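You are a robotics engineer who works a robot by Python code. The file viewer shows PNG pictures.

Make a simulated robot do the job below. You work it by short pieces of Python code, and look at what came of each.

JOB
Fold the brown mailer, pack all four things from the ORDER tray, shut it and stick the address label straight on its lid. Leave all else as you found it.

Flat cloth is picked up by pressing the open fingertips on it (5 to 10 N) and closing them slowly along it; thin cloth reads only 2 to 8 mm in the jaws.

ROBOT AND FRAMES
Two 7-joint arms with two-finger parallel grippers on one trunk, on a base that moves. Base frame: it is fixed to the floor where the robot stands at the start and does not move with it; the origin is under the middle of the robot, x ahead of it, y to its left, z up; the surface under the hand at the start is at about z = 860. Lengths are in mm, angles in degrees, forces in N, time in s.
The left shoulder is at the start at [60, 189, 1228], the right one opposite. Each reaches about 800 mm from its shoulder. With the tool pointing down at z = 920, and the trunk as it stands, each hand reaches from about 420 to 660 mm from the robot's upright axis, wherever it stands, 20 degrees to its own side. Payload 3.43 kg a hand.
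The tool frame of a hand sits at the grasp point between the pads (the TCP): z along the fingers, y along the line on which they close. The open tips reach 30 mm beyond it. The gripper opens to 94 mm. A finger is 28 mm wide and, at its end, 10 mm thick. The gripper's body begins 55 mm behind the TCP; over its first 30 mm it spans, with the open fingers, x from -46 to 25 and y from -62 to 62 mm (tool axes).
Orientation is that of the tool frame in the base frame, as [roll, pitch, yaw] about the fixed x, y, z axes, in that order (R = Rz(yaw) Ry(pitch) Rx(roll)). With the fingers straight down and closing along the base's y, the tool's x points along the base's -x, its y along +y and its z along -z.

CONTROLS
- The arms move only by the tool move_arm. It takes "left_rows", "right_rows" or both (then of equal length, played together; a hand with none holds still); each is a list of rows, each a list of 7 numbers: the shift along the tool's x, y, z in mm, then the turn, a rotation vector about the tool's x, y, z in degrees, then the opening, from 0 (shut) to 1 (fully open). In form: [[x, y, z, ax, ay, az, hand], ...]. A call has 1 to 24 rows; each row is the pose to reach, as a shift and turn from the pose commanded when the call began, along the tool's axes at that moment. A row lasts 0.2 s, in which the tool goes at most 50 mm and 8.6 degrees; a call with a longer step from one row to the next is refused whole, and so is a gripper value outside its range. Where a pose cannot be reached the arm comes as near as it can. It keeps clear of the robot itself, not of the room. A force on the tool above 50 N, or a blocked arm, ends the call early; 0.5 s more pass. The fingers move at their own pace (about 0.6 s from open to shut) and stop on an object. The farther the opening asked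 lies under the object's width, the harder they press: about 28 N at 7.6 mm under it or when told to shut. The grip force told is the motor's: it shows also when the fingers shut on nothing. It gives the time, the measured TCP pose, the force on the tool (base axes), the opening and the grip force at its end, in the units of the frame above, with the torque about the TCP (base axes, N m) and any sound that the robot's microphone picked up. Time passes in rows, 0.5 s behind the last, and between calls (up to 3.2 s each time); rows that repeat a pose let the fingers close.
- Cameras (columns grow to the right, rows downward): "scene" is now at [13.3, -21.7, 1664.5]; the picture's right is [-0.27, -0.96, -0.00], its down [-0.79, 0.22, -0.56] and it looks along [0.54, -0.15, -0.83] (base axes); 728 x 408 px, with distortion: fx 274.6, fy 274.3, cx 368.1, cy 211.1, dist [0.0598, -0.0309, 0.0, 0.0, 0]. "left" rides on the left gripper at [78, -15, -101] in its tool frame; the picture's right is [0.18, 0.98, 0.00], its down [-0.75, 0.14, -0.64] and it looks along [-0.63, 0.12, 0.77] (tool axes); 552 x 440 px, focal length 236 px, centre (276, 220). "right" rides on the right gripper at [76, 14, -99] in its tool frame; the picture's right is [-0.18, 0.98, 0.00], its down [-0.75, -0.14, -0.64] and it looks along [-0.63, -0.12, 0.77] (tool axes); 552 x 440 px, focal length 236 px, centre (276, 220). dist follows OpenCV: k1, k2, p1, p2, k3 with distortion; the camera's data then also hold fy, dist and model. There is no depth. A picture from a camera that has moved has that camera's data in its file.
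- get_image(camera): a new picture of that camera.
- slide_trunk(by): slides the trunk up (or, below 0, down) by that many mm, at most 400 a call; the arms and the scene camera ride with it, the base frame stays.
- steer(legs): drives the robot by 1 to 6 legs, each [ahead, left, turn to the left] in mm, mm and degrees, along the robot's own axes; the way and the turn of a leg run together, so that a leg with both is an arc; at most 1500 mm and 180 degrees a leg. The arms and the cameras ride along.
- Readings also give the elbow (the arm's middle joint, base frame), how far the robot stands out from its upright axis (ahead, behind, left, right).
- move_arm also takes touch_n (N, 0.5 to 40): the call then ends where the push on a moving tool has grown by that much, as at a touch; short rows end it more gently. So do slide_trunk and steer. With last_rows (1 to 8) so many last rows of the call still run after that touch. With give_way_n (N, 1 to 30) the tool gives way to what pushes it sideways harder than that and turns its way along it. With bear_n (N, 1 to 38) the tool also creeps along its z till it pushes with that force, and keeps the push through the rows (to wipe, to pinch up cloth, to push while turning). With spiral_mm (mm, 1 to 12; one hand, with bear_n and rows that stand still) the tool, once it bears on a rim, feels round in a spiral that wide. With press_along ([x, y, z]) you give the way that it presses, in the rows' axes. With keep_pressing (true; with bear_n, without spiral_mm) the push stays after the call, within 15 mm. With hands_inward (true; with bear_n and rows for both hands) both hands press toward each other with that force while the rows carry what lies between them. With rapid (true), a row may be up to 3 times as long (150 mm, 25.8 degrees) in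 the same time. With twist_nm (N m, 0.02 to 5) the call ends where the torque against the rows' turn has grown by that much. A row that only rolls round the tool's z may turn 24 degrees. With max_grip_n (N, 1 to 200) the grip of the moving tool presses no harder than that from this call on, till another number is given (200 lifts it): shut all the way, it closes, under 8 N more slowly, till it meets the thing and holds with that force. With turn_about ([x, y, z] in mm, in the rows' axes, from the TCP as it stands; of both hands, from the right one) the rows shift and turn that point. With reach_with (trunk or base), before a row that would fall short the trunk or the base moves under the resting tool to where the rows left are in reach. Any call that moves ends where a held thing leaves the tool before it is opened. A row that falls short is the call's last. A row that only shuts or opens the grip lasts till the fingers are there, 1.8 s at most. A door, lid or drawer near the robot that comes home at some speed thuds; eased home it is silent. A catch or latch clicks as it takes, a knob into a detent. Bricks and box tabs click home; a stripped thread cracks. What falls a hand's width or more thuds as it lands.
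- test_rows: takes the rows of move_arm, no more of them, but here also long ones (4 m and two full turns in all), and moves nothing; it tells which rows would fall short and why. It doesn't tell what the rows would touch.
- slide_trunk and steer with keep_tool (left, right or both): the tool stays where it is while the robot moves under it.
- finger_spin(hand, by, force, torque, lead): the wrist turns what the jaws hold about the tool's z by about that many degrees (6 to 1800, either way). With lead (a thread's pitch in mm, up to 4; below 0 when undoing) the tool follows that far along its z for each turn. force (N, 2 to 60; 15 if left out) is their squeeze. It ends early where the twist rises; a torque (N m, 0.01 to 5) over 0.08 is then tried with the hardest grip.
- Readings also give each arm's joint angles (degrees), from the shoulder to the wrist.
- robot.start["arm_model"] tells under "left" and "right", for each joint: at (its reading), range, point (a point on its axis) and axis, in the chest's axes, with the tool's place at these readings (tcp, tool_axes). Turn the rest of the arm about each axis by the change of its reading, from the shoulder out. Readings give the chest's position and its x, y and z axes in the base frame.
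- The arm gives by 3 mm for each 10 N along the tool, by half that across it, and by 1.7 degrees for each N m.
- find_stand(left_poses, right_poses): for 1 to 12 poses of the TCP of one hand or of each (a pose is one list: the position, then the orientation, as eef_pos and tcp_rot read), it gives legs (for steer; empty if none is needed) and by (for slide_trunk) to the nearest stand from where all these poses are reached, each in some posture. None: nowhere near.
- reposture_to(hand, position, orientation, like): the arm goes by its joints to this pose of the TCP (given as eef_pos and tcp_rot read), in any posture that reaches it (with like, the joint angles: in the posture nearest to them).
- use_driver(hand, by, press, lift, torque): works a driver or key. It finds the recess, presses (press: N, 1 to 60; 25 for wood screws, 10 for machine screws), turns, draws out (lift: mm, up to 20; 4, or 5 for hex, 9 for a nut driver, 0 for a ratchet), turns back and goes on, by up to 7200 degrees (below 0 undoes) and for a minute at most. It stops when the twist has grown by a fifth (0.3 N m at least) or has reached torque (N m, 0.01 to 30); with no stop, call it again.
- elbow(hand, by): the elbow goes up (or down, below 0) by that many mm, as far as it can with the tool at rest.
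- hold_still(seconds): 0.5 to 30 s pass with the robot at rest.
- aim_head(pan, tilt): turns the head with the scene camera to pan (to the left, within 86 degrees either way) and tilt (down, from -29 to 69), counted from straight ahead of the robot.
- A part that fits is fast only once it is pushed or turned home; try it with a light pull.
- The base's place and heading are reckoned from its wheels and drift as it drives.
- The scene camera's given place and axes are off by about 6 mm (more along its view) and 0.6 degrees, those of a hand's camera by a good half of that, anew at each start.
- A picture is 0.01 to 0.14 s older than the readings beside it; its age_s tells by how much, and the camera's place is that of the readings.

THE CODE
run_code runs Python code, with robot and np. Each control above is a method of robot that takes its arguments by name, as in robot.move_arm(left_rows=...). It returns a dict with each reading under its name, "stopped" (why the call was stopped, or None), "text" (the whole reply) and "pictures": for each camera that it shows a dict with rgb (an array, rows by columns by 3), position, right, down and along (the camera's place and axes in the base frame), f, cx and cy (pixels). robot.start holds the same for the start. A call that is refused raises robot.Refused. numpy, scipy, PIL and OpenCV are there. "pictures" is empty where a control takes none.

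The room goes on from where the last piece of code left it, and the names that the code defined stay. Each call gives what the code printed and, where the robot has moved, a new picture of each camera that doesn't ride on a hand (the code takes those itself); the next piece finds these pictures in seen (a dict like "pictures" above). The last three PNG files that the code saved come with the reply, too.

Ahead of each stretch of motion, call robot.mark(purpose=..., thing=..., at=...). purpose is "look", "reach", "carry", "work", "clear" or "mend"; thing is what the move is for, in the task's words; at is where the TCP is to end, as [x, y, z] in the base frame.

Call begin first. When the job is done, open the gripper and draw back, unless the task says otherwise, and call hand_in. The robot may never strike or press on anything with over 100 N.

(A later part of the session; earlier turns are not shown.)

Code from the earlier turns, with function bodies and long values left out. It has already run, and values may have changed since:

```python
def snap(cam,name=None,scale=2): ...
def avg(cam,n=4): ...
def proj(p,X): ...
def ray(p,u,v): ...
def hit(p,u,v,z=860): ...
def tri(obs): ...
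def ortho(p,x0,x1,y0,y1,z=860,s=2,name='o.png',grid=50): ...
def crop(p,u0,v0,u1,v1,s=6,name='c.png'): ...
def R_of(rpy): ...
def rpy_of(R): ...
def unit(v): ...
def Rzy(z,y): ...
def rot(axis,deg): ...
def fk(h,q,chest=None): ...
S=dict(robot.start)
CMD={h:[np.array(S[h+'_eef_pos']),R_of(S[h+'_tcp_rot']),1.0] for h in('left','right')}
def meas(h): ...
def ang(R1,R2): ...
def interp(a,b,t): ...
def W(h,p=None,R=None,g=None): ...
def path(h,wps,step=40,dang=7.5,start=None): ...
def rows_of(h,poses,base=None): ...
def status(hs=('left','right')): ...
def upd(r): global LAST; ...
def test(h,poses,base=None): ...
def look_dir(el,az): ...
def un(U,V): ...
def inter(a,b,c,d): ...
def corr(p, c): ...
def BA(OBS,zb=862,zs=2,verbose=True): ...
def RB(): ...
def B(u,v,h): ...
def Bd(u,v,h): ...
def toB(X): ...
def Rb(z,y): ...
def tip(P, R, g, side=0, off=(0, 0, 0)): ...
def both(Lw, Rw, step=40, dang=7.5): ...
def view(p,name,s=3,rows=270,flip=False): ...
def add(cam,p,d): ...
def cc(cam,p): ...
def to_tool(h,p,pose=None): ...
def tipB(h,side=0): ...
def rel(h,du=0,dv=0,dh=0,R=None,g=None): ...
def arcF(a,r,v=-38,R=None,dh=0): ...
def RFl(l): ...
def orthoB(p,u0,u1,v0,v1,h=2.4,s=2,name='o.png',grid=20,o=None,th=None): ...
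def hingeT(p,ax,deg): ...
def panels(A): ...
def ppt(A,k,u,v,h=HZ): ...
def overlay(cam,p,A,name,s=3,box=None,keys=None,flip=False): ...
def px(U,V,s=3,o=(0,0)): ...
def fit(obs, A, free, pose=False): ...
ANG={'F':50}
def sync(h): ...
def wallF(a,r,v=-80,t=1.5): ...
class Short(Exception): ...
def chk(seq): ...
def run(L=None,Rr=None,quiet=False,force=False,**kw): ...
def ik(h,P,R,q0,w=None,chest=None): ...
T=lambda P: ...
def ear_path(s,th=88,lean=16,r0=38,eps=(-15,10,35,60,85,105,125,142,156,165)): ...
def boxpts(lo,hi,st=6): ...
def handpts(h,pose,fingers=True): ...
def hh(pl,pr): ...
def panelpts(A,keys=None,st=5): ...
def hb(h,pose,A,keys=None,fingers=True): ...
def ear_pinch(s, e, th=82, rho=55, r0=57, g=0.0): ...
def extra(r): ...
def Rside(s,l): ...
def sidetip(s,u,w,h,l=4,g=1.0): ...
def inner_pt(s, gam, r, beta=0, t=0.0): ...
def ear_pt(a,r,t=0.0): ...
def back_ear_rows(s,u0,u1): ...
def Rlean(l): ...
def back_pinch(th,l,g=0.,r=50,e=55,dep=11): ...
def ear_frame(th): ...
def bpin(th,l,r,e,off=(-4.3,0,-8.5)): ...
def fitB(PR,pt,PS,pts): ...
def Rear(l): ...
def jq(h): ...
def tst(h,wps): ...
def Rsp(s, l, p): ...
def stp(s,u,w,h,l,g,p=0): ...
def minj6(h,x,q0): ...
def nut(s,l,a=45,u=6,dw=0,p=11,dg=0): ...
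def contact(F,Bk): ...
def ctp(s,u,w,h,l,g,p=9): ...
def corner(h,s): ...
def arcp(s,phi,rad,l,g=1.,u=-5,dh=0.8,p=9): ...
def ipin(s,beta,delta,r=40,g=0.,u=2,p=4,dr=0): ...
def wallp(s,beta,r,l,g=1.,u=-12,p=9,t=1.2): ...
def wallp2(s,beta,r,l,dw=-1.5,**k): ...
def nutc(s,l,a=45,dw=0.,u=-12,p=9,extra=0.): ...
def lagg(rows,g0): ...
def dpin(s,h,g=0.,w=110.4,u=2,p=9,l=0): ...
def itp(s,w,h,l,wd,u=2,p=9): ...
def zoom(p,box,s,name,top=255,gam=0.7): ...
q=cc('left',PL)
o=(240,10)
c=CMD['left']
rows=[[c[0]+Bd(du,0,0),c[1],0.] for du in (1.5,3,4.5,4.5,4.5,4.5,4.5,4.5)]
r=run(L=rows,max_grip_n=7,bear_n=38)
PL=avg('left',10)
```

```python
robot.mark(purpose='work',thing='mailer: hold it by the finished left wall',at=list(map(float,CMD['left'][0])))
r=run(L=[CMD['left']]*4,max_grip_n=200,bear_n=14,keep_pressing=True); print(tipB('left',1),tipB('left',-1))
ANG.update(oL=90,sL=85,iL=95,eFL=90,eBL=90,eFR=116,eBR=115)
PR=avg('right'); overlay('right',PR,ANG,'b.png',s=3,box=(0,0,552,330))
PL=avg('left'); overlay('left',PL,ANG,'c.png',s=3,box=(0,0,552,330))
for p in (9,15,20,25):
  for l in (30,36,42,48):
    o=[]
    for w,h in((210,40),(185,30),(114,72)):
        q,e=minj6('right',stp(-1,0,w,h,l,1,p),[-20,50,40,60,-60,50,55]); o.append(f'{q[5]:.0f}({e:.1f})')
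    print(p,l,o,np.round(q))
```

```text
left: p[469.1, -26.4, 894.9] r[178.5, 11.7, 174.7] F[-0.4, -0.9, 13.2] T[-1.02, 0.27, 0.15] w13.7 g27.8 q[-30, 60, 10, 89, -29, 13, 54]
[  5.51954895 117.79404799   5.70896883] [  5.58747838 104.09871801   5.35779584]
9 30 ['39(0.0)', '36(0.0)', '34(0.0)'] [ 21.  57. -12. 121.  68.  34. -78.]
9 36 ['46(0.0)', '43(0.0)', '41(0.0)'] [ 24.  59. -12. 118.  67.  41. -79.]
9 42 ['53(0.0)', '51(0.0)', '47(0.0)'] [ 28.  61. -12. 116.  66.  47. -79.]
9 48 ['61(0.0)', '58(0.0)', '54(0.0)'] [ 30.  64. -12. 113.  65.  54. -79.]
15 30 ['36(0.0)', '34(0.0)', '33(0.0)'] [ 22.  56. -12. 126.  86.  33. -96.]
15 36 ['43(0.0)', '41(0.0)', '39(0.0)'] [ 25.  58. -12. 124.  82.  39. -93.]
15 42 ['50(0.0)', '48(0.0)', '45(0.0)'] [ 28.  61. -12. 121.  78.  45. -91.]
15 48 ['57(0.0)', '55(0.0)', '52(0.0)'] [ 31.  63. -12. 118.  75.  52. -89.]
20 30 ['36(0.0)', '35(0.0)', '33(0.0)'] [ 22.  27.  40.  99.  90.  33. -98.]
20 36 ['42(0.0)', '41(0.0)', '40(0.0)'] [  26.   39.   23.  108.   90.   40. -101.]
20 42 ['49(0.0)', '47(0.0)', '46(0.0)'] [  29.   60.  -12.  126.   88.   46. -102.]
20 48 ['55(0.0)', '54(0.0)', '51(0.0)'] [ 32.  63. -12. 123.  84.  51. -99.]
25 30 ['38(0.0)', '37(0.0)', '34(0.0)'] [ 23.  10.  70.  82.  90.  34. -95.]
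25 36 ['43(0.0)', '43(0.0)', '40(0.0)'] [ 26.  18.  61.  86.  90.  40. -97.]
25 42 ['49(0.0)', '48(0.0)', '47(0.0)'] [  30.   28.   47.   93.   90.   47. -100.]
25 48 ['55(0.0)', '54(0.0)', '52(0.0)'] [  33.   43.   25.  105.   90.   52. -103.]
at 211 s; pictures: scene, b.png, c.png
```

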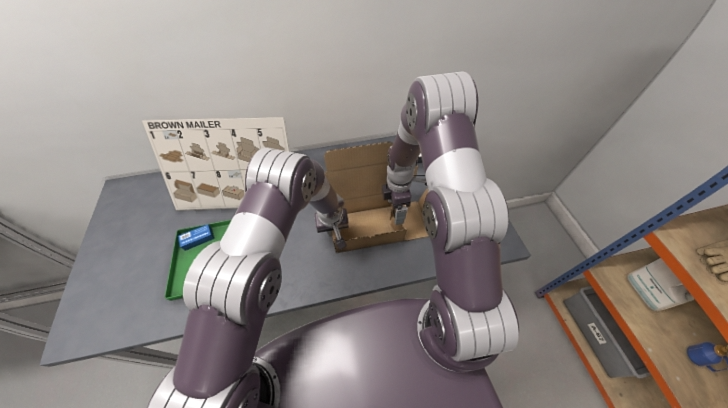

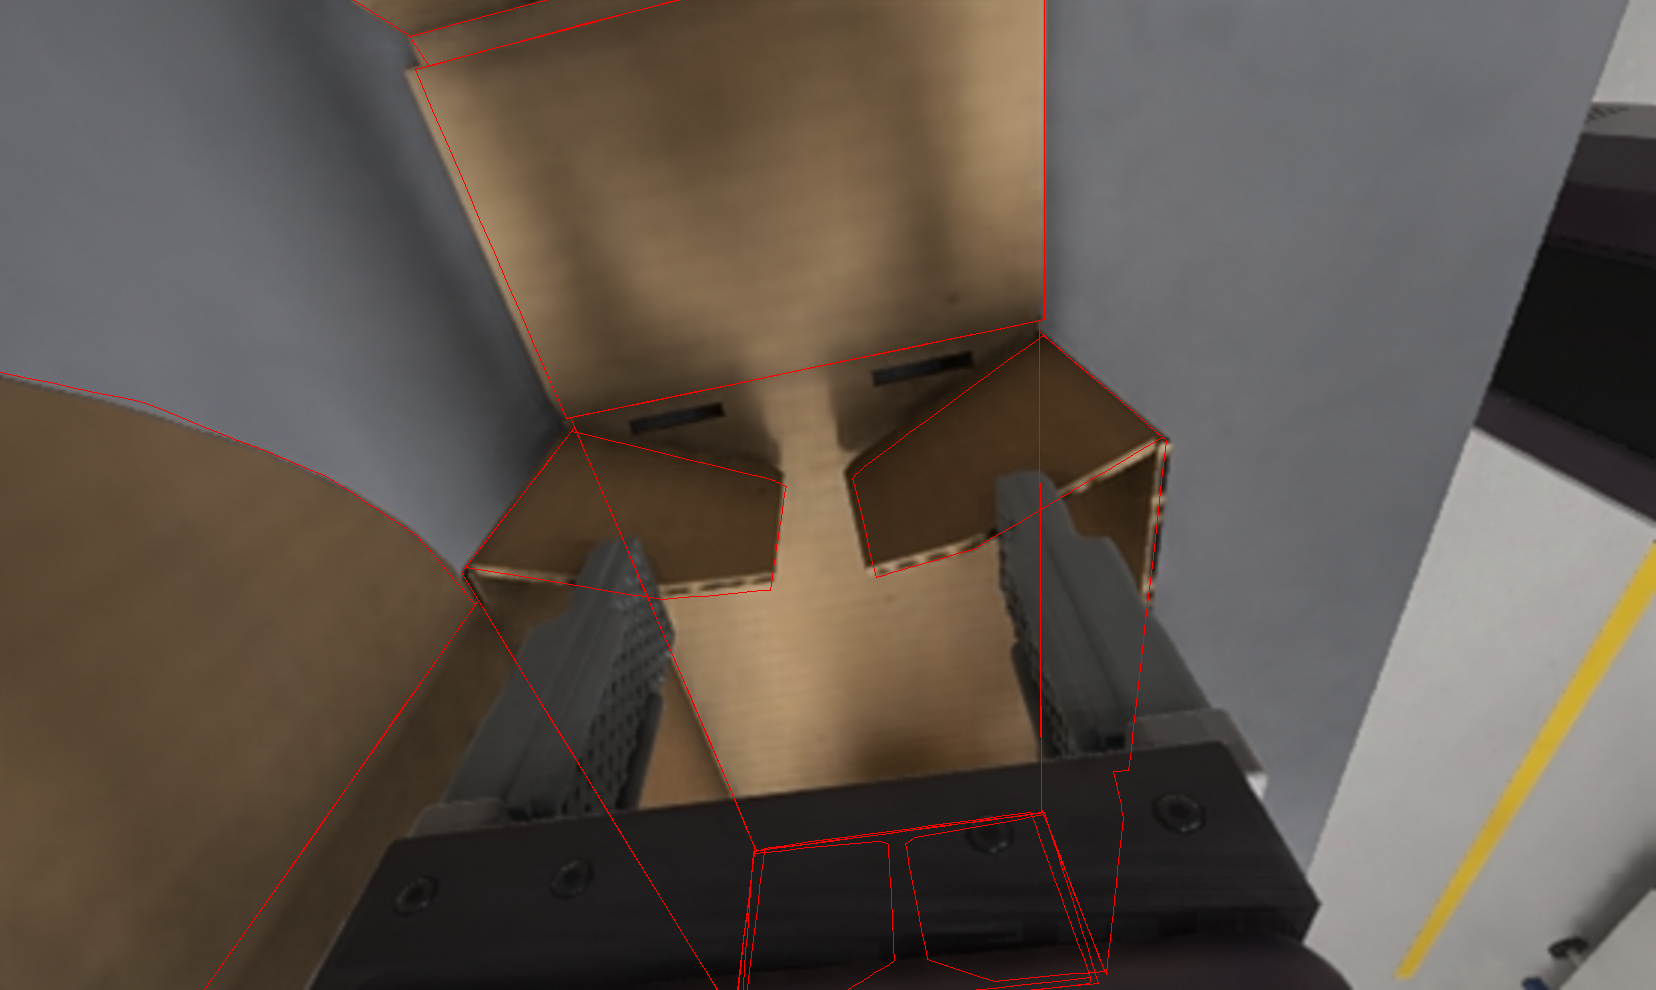

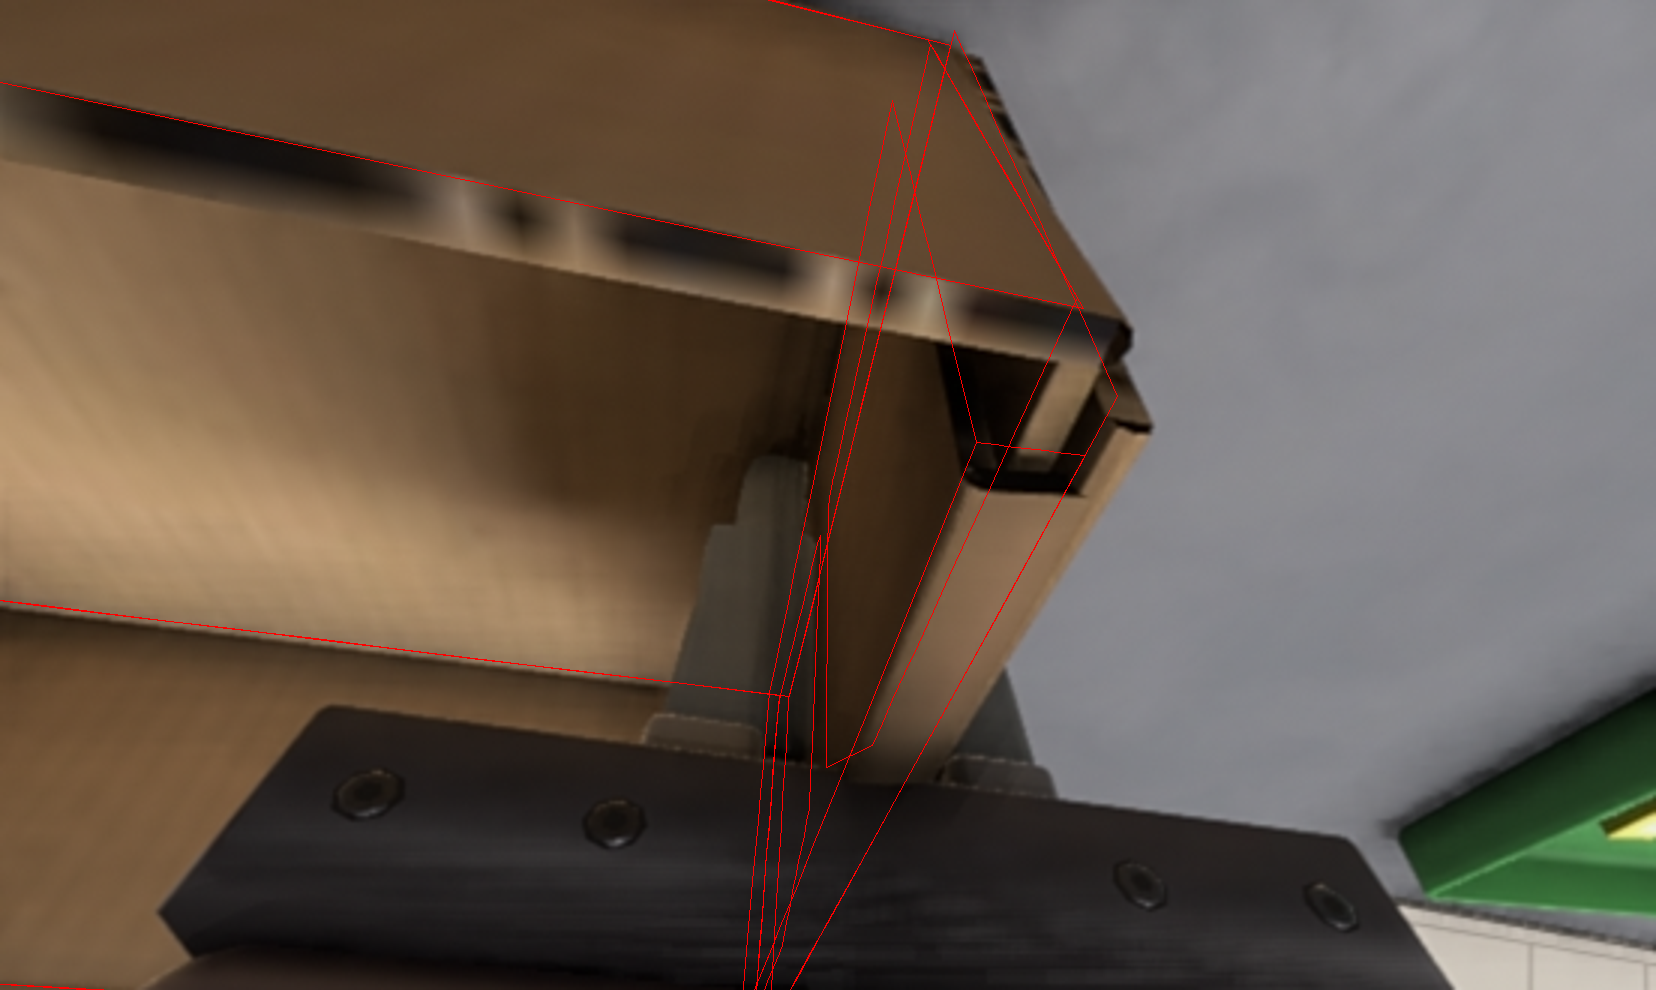

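```python
CMD['right'][0]=CMD['right'][0]+CMD['right'][1]@[0,0,7.3]
ANG.update(sR=25,iR=53,oR=0)
u1=W('right',CMD['right'][0]+Bd(-2,-3,30))
H1=tip(B(-4,-214,100),Rsp(-1,8,4),.42)
mid=interp(u1,H1,.35); mid[0]=mid[0]+Bd(-12,-12,2)
rows=path('right',[u1],step=16)+path('right',[mid,H1],start=u1,dang=8.3)
print([round(float(hb('right',x,ANG,['lid','dR','B','iR','tuck'])),1) for x in rows],min(hh(CMD['left'],x) for x in rows))
print(chk({'right':rows}))
```

```text
[12.3, 14.0, 11.4, 10.5, 13.9, 17.5, 16.1, 18.5, 18.1, 15.4, 15.2, 15.3, 17.0, 20.0] 86.74263051267586
every row is in reach
at 211 s; pictures: scene
```

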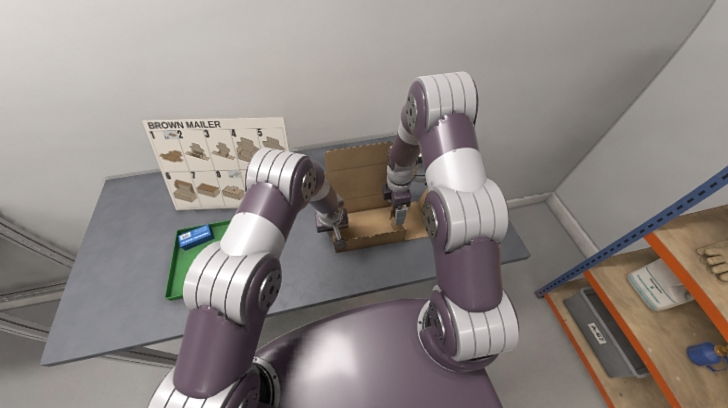

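```python
robot.mark(purpose='reach',thing='mailer: right inner wall',at=list(map(float,H1[0])))
r=run(Rr=rows); status(['left']); print(toB(meas('right')[0])-toB(CMD['right'][0]))
ANG.update(eFR=85,eBR=86)
PR=avg('right'); overlay('right',PR,ANG,'b.png',s=3,box=(0,0,552,330))
PL=avg('left'); overlay('left',PL,ANG,'c.png',s=3,box=(0,0,552,330))
PS=avg('scene'); overlay('scene',PS,ANG,'a.png',s=5)
```

```text
right: p[431.8, -355.5, 990.0] r[171.8, 3.2, 173.8] F[0.8, -0.1, -1.1] T[-0.03, 0.03, 0.05] w39.8 g0.1 q[28, 44, 7, 103, 19, 28, -40]
 left: p[470.0, -26.4, 895.2] r[178.6, 11.9, 174.4] F[-1.9, 3.1, 12.0] T[-1.24, -0.15, 0.0] w13.6 g28.3 q[-30, 59, 11, 90, -30, 12, 54]
[-1.29290962 -2.80781416  0.36432524]
at 215 s; pictures: scene, b.png, c.png, a.png
```

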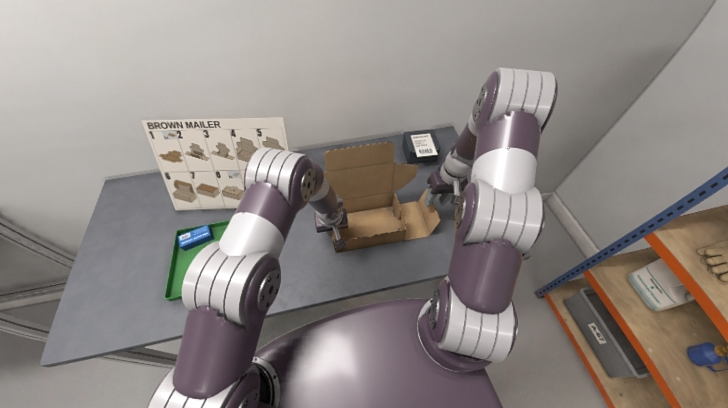

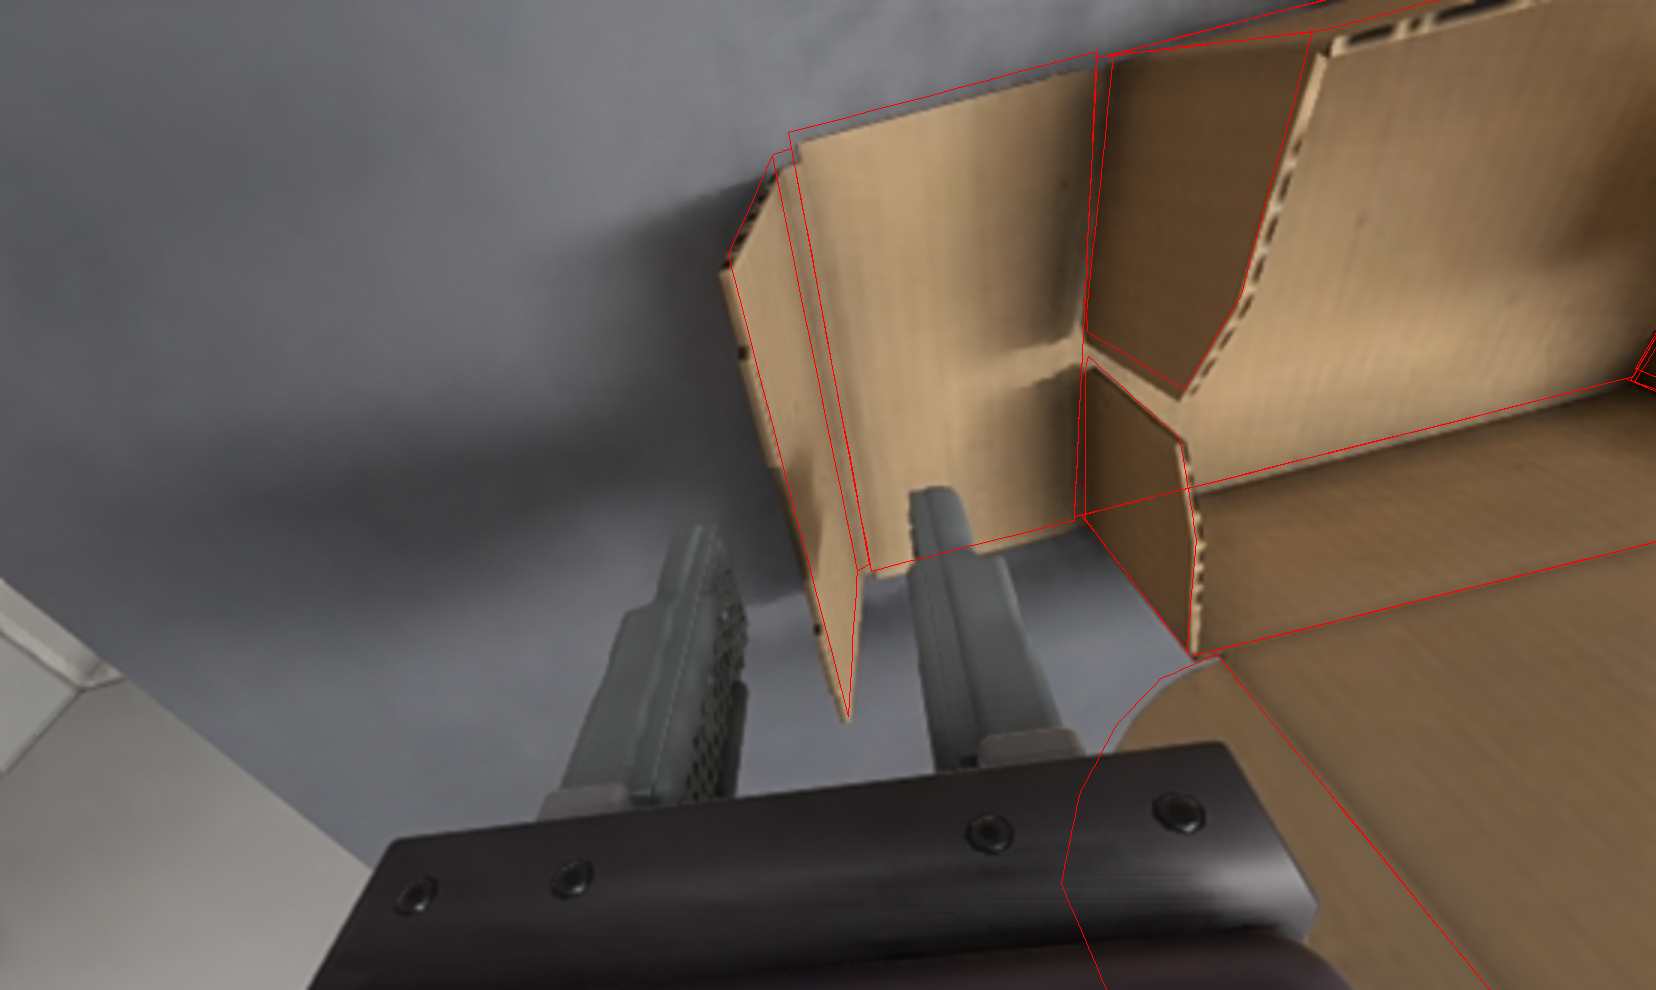

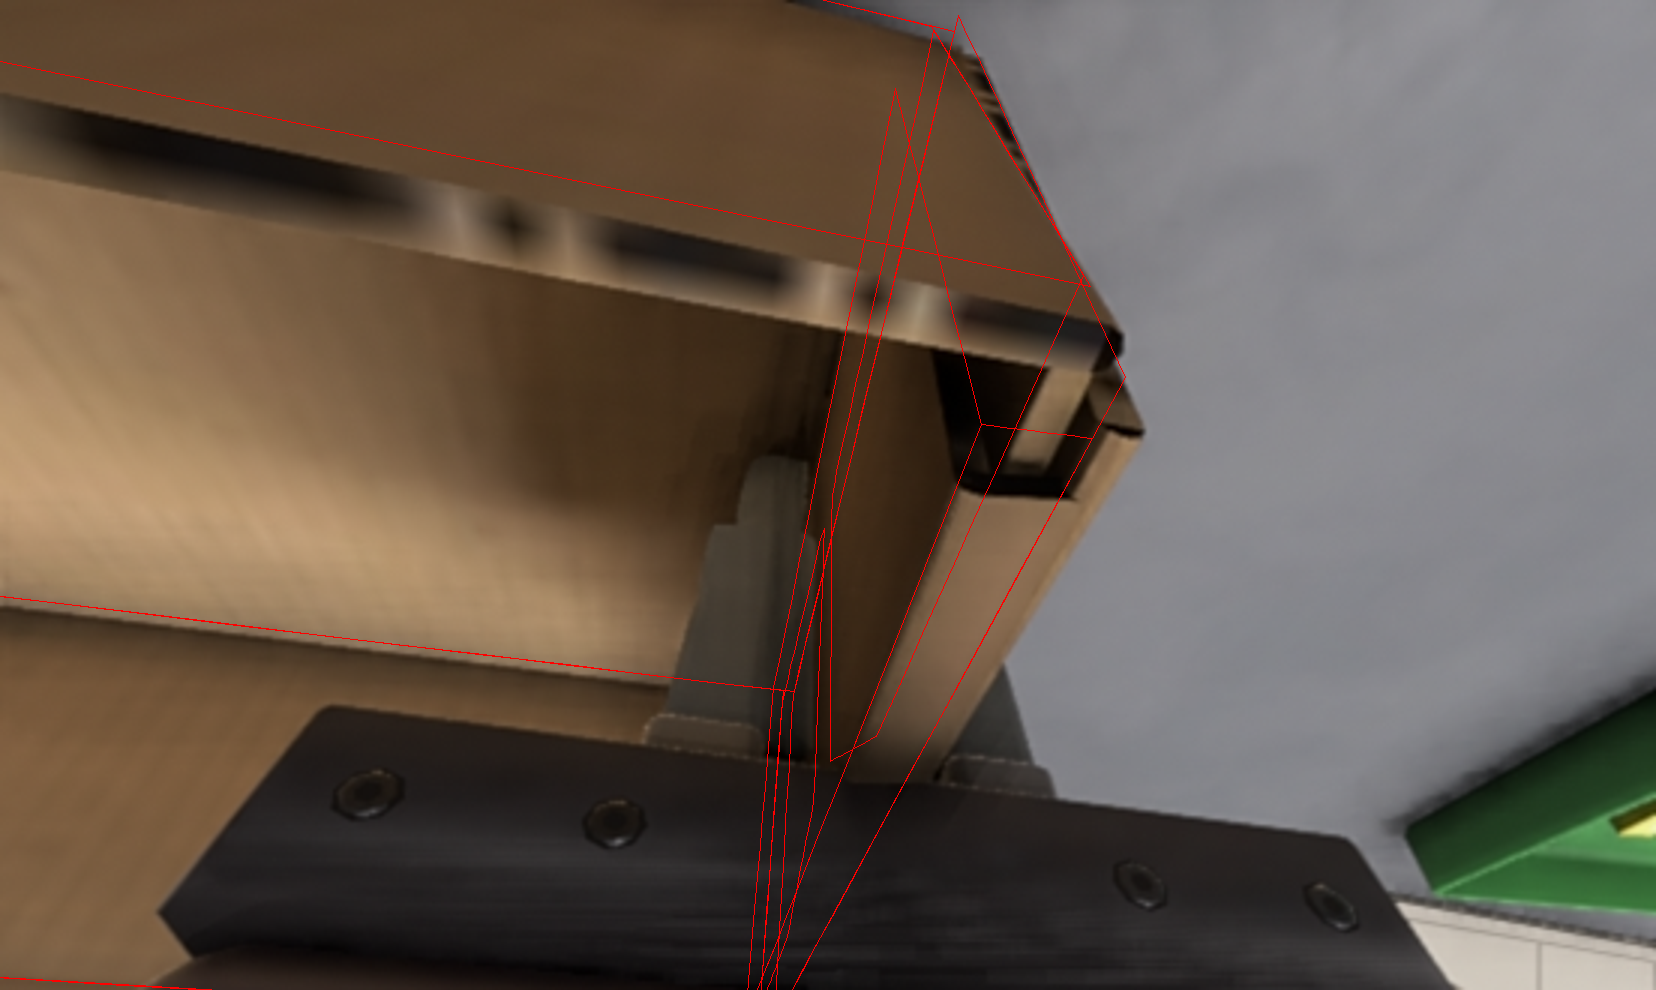

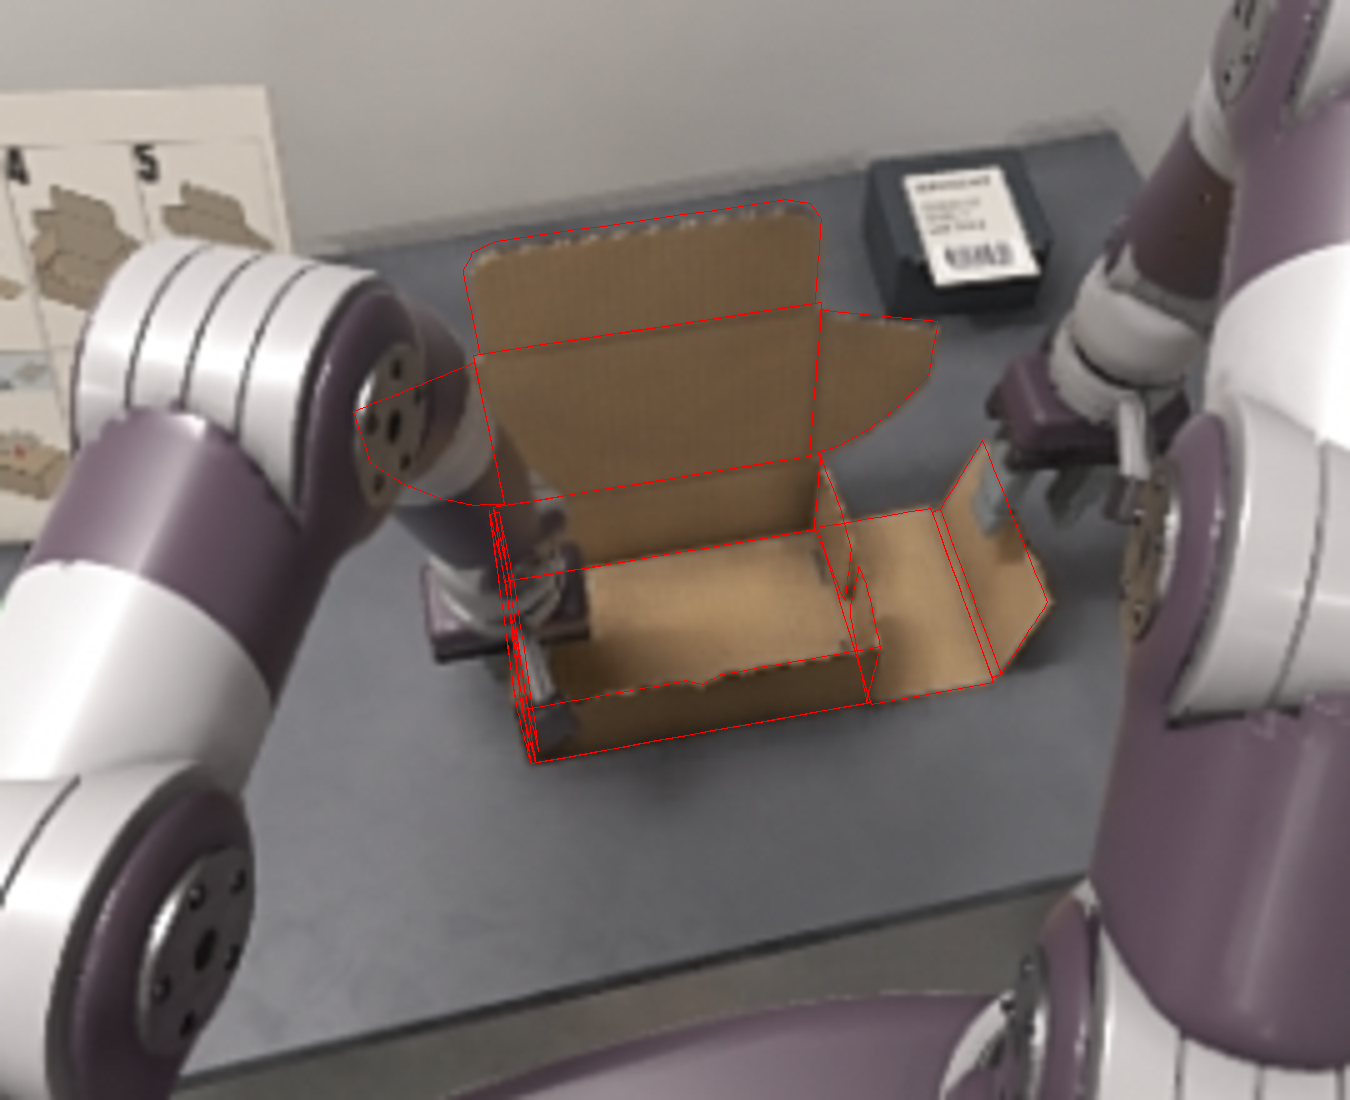

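```python
PSd=PS; sync('right')
obs=[('right',PR,'oR',(-72.5,-196.3,2.4),px(798,143)),('right',PR,'oR',(72.5,-196.3,2.4),px(878,579)),('right',PR,'iR',(-65,-283.2),px(726,268)),('right',PR,'iR',(65,-283.2),px(846,721)),
('right',PR,'F',(-153.4,-109.5),px(1332,44)),('right',PR,'B',(154.4,-109.5),px(1196,657)),('right',PR,'eFR',(-135.4,-176.8),px(1187,397)),('right',PR,'eBR',(135.4,-176.8),px(1184,442)),('right',PR,'oR',(-72.5,-112.5,2.4),px(1097,67))]
fit(obs,ANG,['F','B','eFR','eBR','iR'],pose=True)
J1=ipin(-1,0,82,62,.3,u=0); J2=ipin(-1,0,85,42,.2,u=0); J3=ipin(-1,0,86,42,0.,u=0)
rows1=path('right',[J1,J2],step=22)+[J3,J3,J3]
lift=[ipin(-1,b,86+24*b/68,42.3,0.,u=0,dr=.3) for b in (3,8,14,21,28,36,44,52,60,68)]
print([round(float(hb('right',x,ANG,['lid','dR','B','eFR','eBR','F','tuck'])),1) for x in rows1+lift],round(hh(CMD['left'],lift[-1])))
print(chk({'right':rows1+lift}))
q=jq('right')
for x in rows1[::2]+lift[::3]:
    q,e=ik('right',x[0],x[1],q); print(np.round(q),round(e,2))
```

```text
{'F': 86.1, 'B': 88.7, 'eFR': 83.7, 'eBR': 86.1, 'iR': 50.8} pose [ 462.9 -134.7  860. ] -5.48 res [ 0.3  0.1 -0.5 -0.7  0.4  0.8 -0.4  0.  -1.9 -0.4 -0.3  0.6  0.   0.3
 -0.1 -0.4  2.9 -1. ]
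[38.3, 34.5, 34.1, 34.0, 34.0, 34.0, 34.1, 34.2, 34.4, 34.5, 34.7, 34.8, 35.0, 35.1, 35.1, 35.1] 69
every row is in reach
[ 28.  47.   8. 101.  21.  26. -41.] 0.0
[ 25.  51.   9. 100.  19.  19. -37.] 0.0
[ 24.  51.   9. 101.  17.  18. -35.] 0.0
[ 23.  50.   9. 102.  14.  17. -31.] 0.0
[ 18.  44.  10. 105.  -8.  17.  -5.] 0.02
[ 10.  36.  16. 104. -32.  22.  25.] 0.02
[ -1.  34.  19. 102. -43.  31.  44.] 0.01
at 215 s; pictures: scene
```

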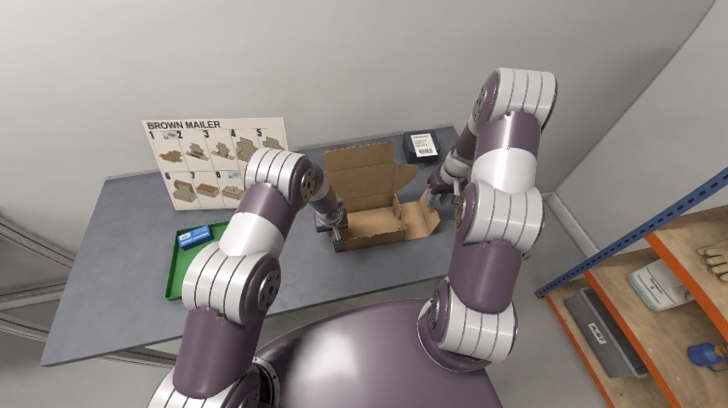

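```python
robot.mark(purpose='reach',thing='mailer: pinch the right inner wall',at=list(map(float,J3[0])))
r=run(Rr=rows1)
if 1<S['right_gripper_width']<8 and not r['stopped']:
    lift=[ipin(-1,b,86+21*b/64,42.3,0.,u=0,dr=.3) for b in (3,8,14,21,28,36,44,51,58,64)]
    robot.mark(purpose='work',thing='mailer: lift and crease the right side wall',at=list(map(float,lift[-1][0])))
    r=run(Rr=lift); status(['left'])
    A=dict(ANG); A.update(oR=64,sR=13,iR=30)
    PR=avg('right'); overlay('right',PR,A,'b.png',s=3,box=(0,0,552,330))
```

```text
right off by [ 0.4 -2.3 11.2] mm, 0.7 deg
 right: p[441.3, -342.8, 946.9] r[176.6, 4.1, 174.6] F[-2.4, -3.2, 28.3] T[-0.16, 0.55, 0.01] w2.5 g28.5 q[24, 49, 9, 101, 14, 19, -32]
  right off by [-0.5 -1.   3.9] mm, 1.9 deg
 right: p[447.9, -264.2, 1015.3] r[-161.1, 3.8, 176.1] F[-0.6, -8.6, 9.7] T[-1.0, 0.12, 0.09] w4.2 g28.6 q[1, 35, 14, 106, -43, 29, 42]
 left: p[471.1, -25.4, 895.5] r[178.7, 11.7, 174.6] F[-0.7, 4.0, 15.4] T[-1.2, 1.23, -0.12] w13.6 g27.9 q[-30, 59, 10, 90, -30, 12, 53]
at 219 s; pictures: scene, b.png
```

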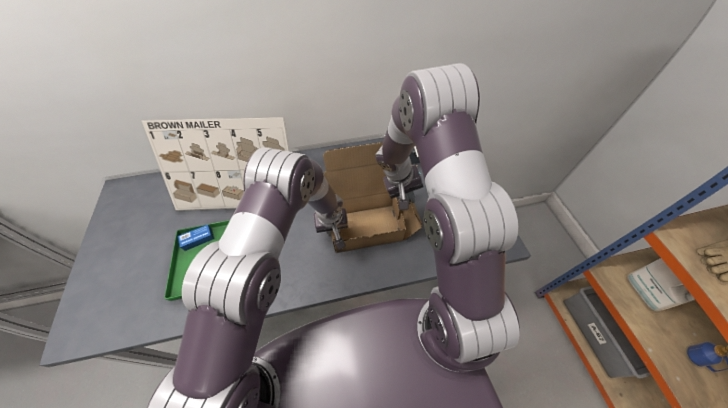

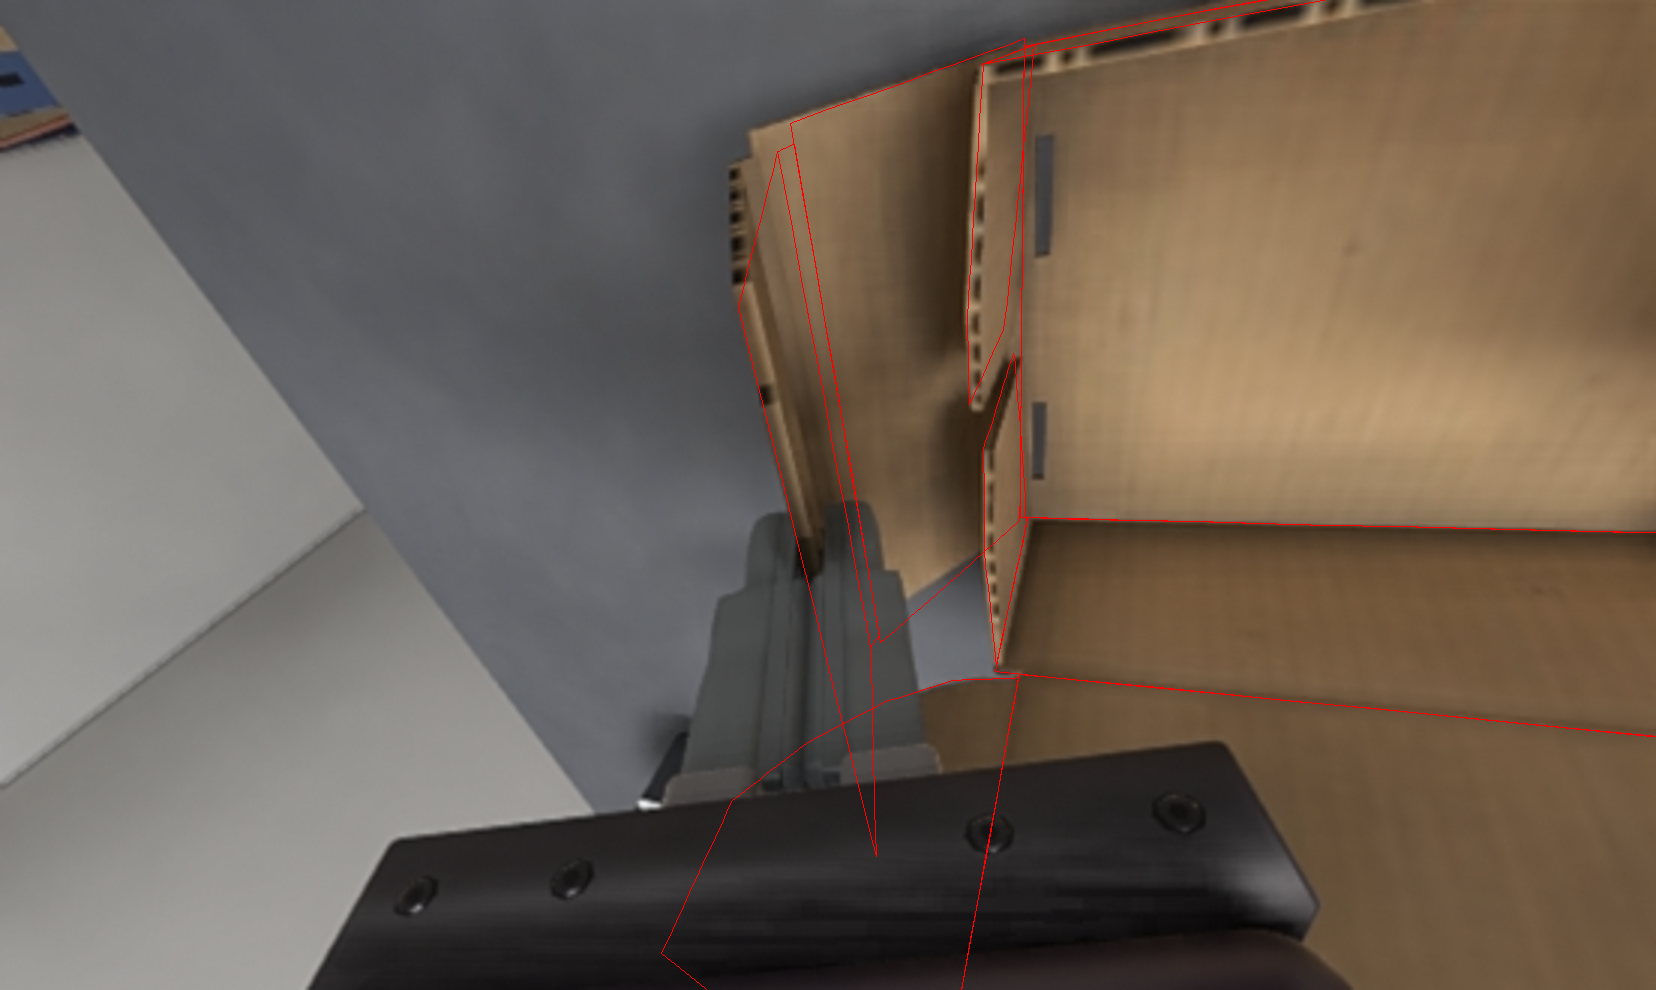

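```python
D=[ipin(-1,50,104,51,u=0),ipin(-1,40,99,52,u=0),ipin(-1,31,95,52,u=0),ipin(-1,27,92,50,0.15,u=0)]
R2=stp(-1,2,204,66,17,.62,8); R3=stp(-1,2,208,36,34,.95,11)
rows=D+path('right',[R2,R3],step=30,start=D[-1])
print([round(float(hb('right',x,ANG,['lid','dR','B','eFR','eBR','F'])),1) for x in rows])
robot.mark(purpose='reach',thing='mailer: outer face of the right side wall',at=list(map(float,R3[0])))
r=run(Rr=rows); print(tipB('right',1),tipB('right',-1))
A=dict(ANG); A.update(oR=23,sR=25,iR=50)
PR=avg('right'); overlay('right',PR,A,'b.png',s=3,box=(0,0,552,330))
```

```text
[35.2, 35.2, 35.1, 35.0, 36.2, 35.1, 24.9, 20.6, 18.2, 18.3]
 right: p[440.7, -320.8, 944.5] r[145.6, 9.1, 168.5] F[-0.5, 0.2, 0.0] T[-0.01, -0.02, -0.01] w89.0 g0.1 q[36, 52, 16, 92, 56, 43, -77]
[   1.19733156 -134.01057129   84.88274796] [   1.4021234  -207.87473478   35.23354442]
at 221 s; pictures: scene, b.png
```

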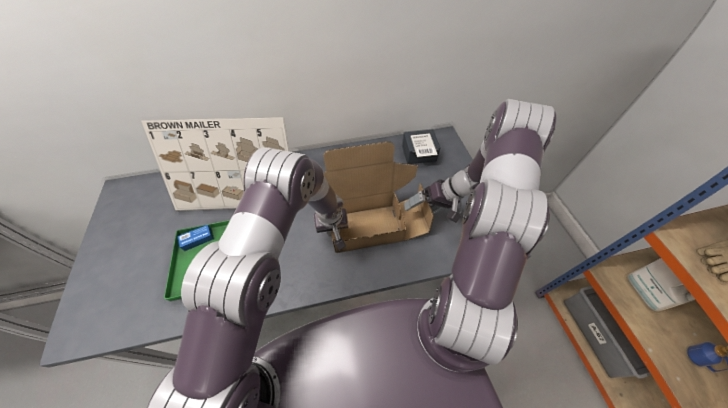

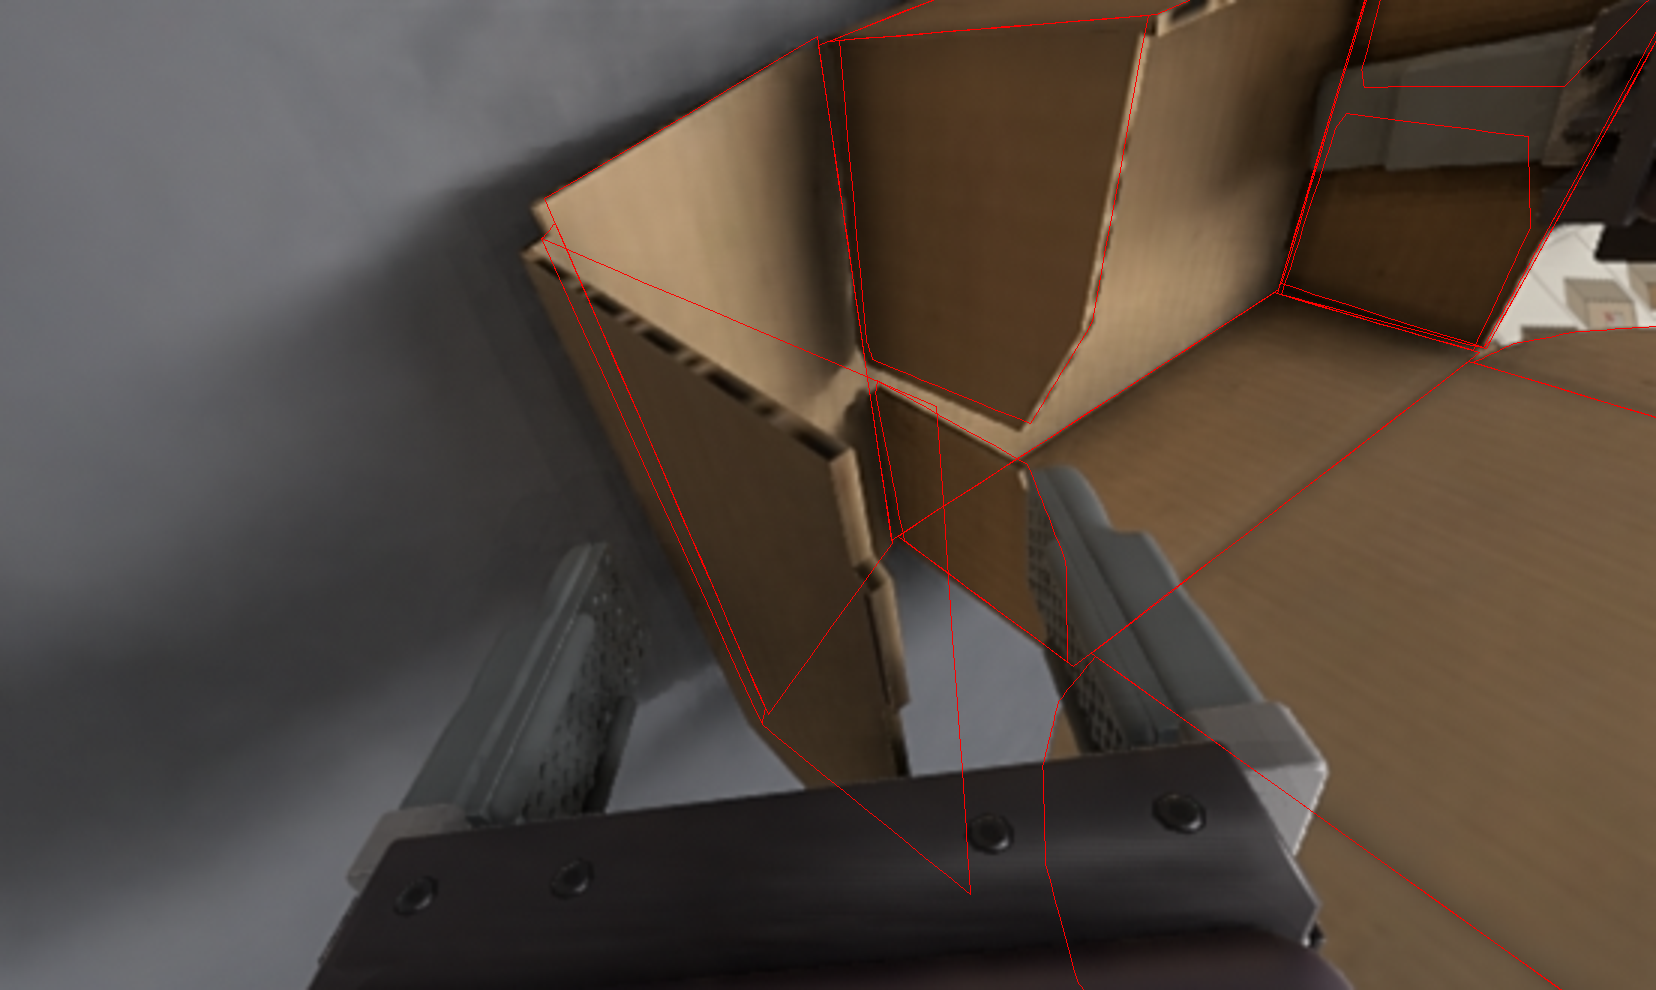

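```python
def under(s,beta,l,a=13,g=1.,u=-12,p=11):
    if beta+l>=90: return wallp(s,beta,83.8-a,l,g,u,p)
    b=np.radians(beta); C=np.array([112.5+83.8*np.cos(b)+1.2*np.sin(b),1.2+83.8*np.sin(b)-1.2*np.cos(b)])-a*np.array([np.sin(np.radians(l)),np.cos(np.radians(l))])
    return ctp(s,u,C[0],C[1],l,g,p)
rows=[ctp(-1,-12,201,25,38,1.,11),ctp(-1,-12,189,23,40.5,1.,11)]+[under(-1,b,41) for b in (26,33,41,49,57,65,72,79,85,88.5)]
print([round(float(hb('right',x,ANG,['lid','dR','B','eFR','eBR','F'])),1) for x in rows],round(hh(CMD['left'],rows[-1])))
robot.mark(purpose='work',thing='mailer: raise the right side wall',at=list(map(float,rows[-1][0])))
r=run(Rr=rows); print(corner('right',-1),corner('right',1)); status(['left'])
ANG.update(eFR=89,eBR=89); A=dict(ANG); A.update(oR=88.5,sR=22,iR=47)
PR=avg('right'); overlay('right',PR,A,'b.png',s=3,box=(0,0,552,330))
PS=avg('scene'); overlay('scene',PS,A,'a.png',s=5)
```

```text
[14.7, 11.5, 17.2, 26.4, 36.5, 43.3, 35.5, 26.9, 19.1, 10.9, 3.6, 1.2] 75
 right: p[448.9, -234.9, 986.8] r[138.7, 8.5, 167.5] F[0.0, -0.6, -0.8] T[-0.08, 0.0, 0.01] w93.8 g0.4 q[27, 46, 16, 102, 69, 46, -80]
[ -12.19160198 -115.68932409   71.82622947] [-12.659012   -44.63064889 133.05437828]
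 left: p[470.3, -25.8, 896.1] r[178.6, 11.9, 174.7] F[0.0, 2.2, 13.3] T[-1.09, 0.93, -0.02] w13.6 g27.9 q[-30, 58, 14, 87, -30, 12, 54]
at 224 s; pictures: scene, b.png, a.png
```

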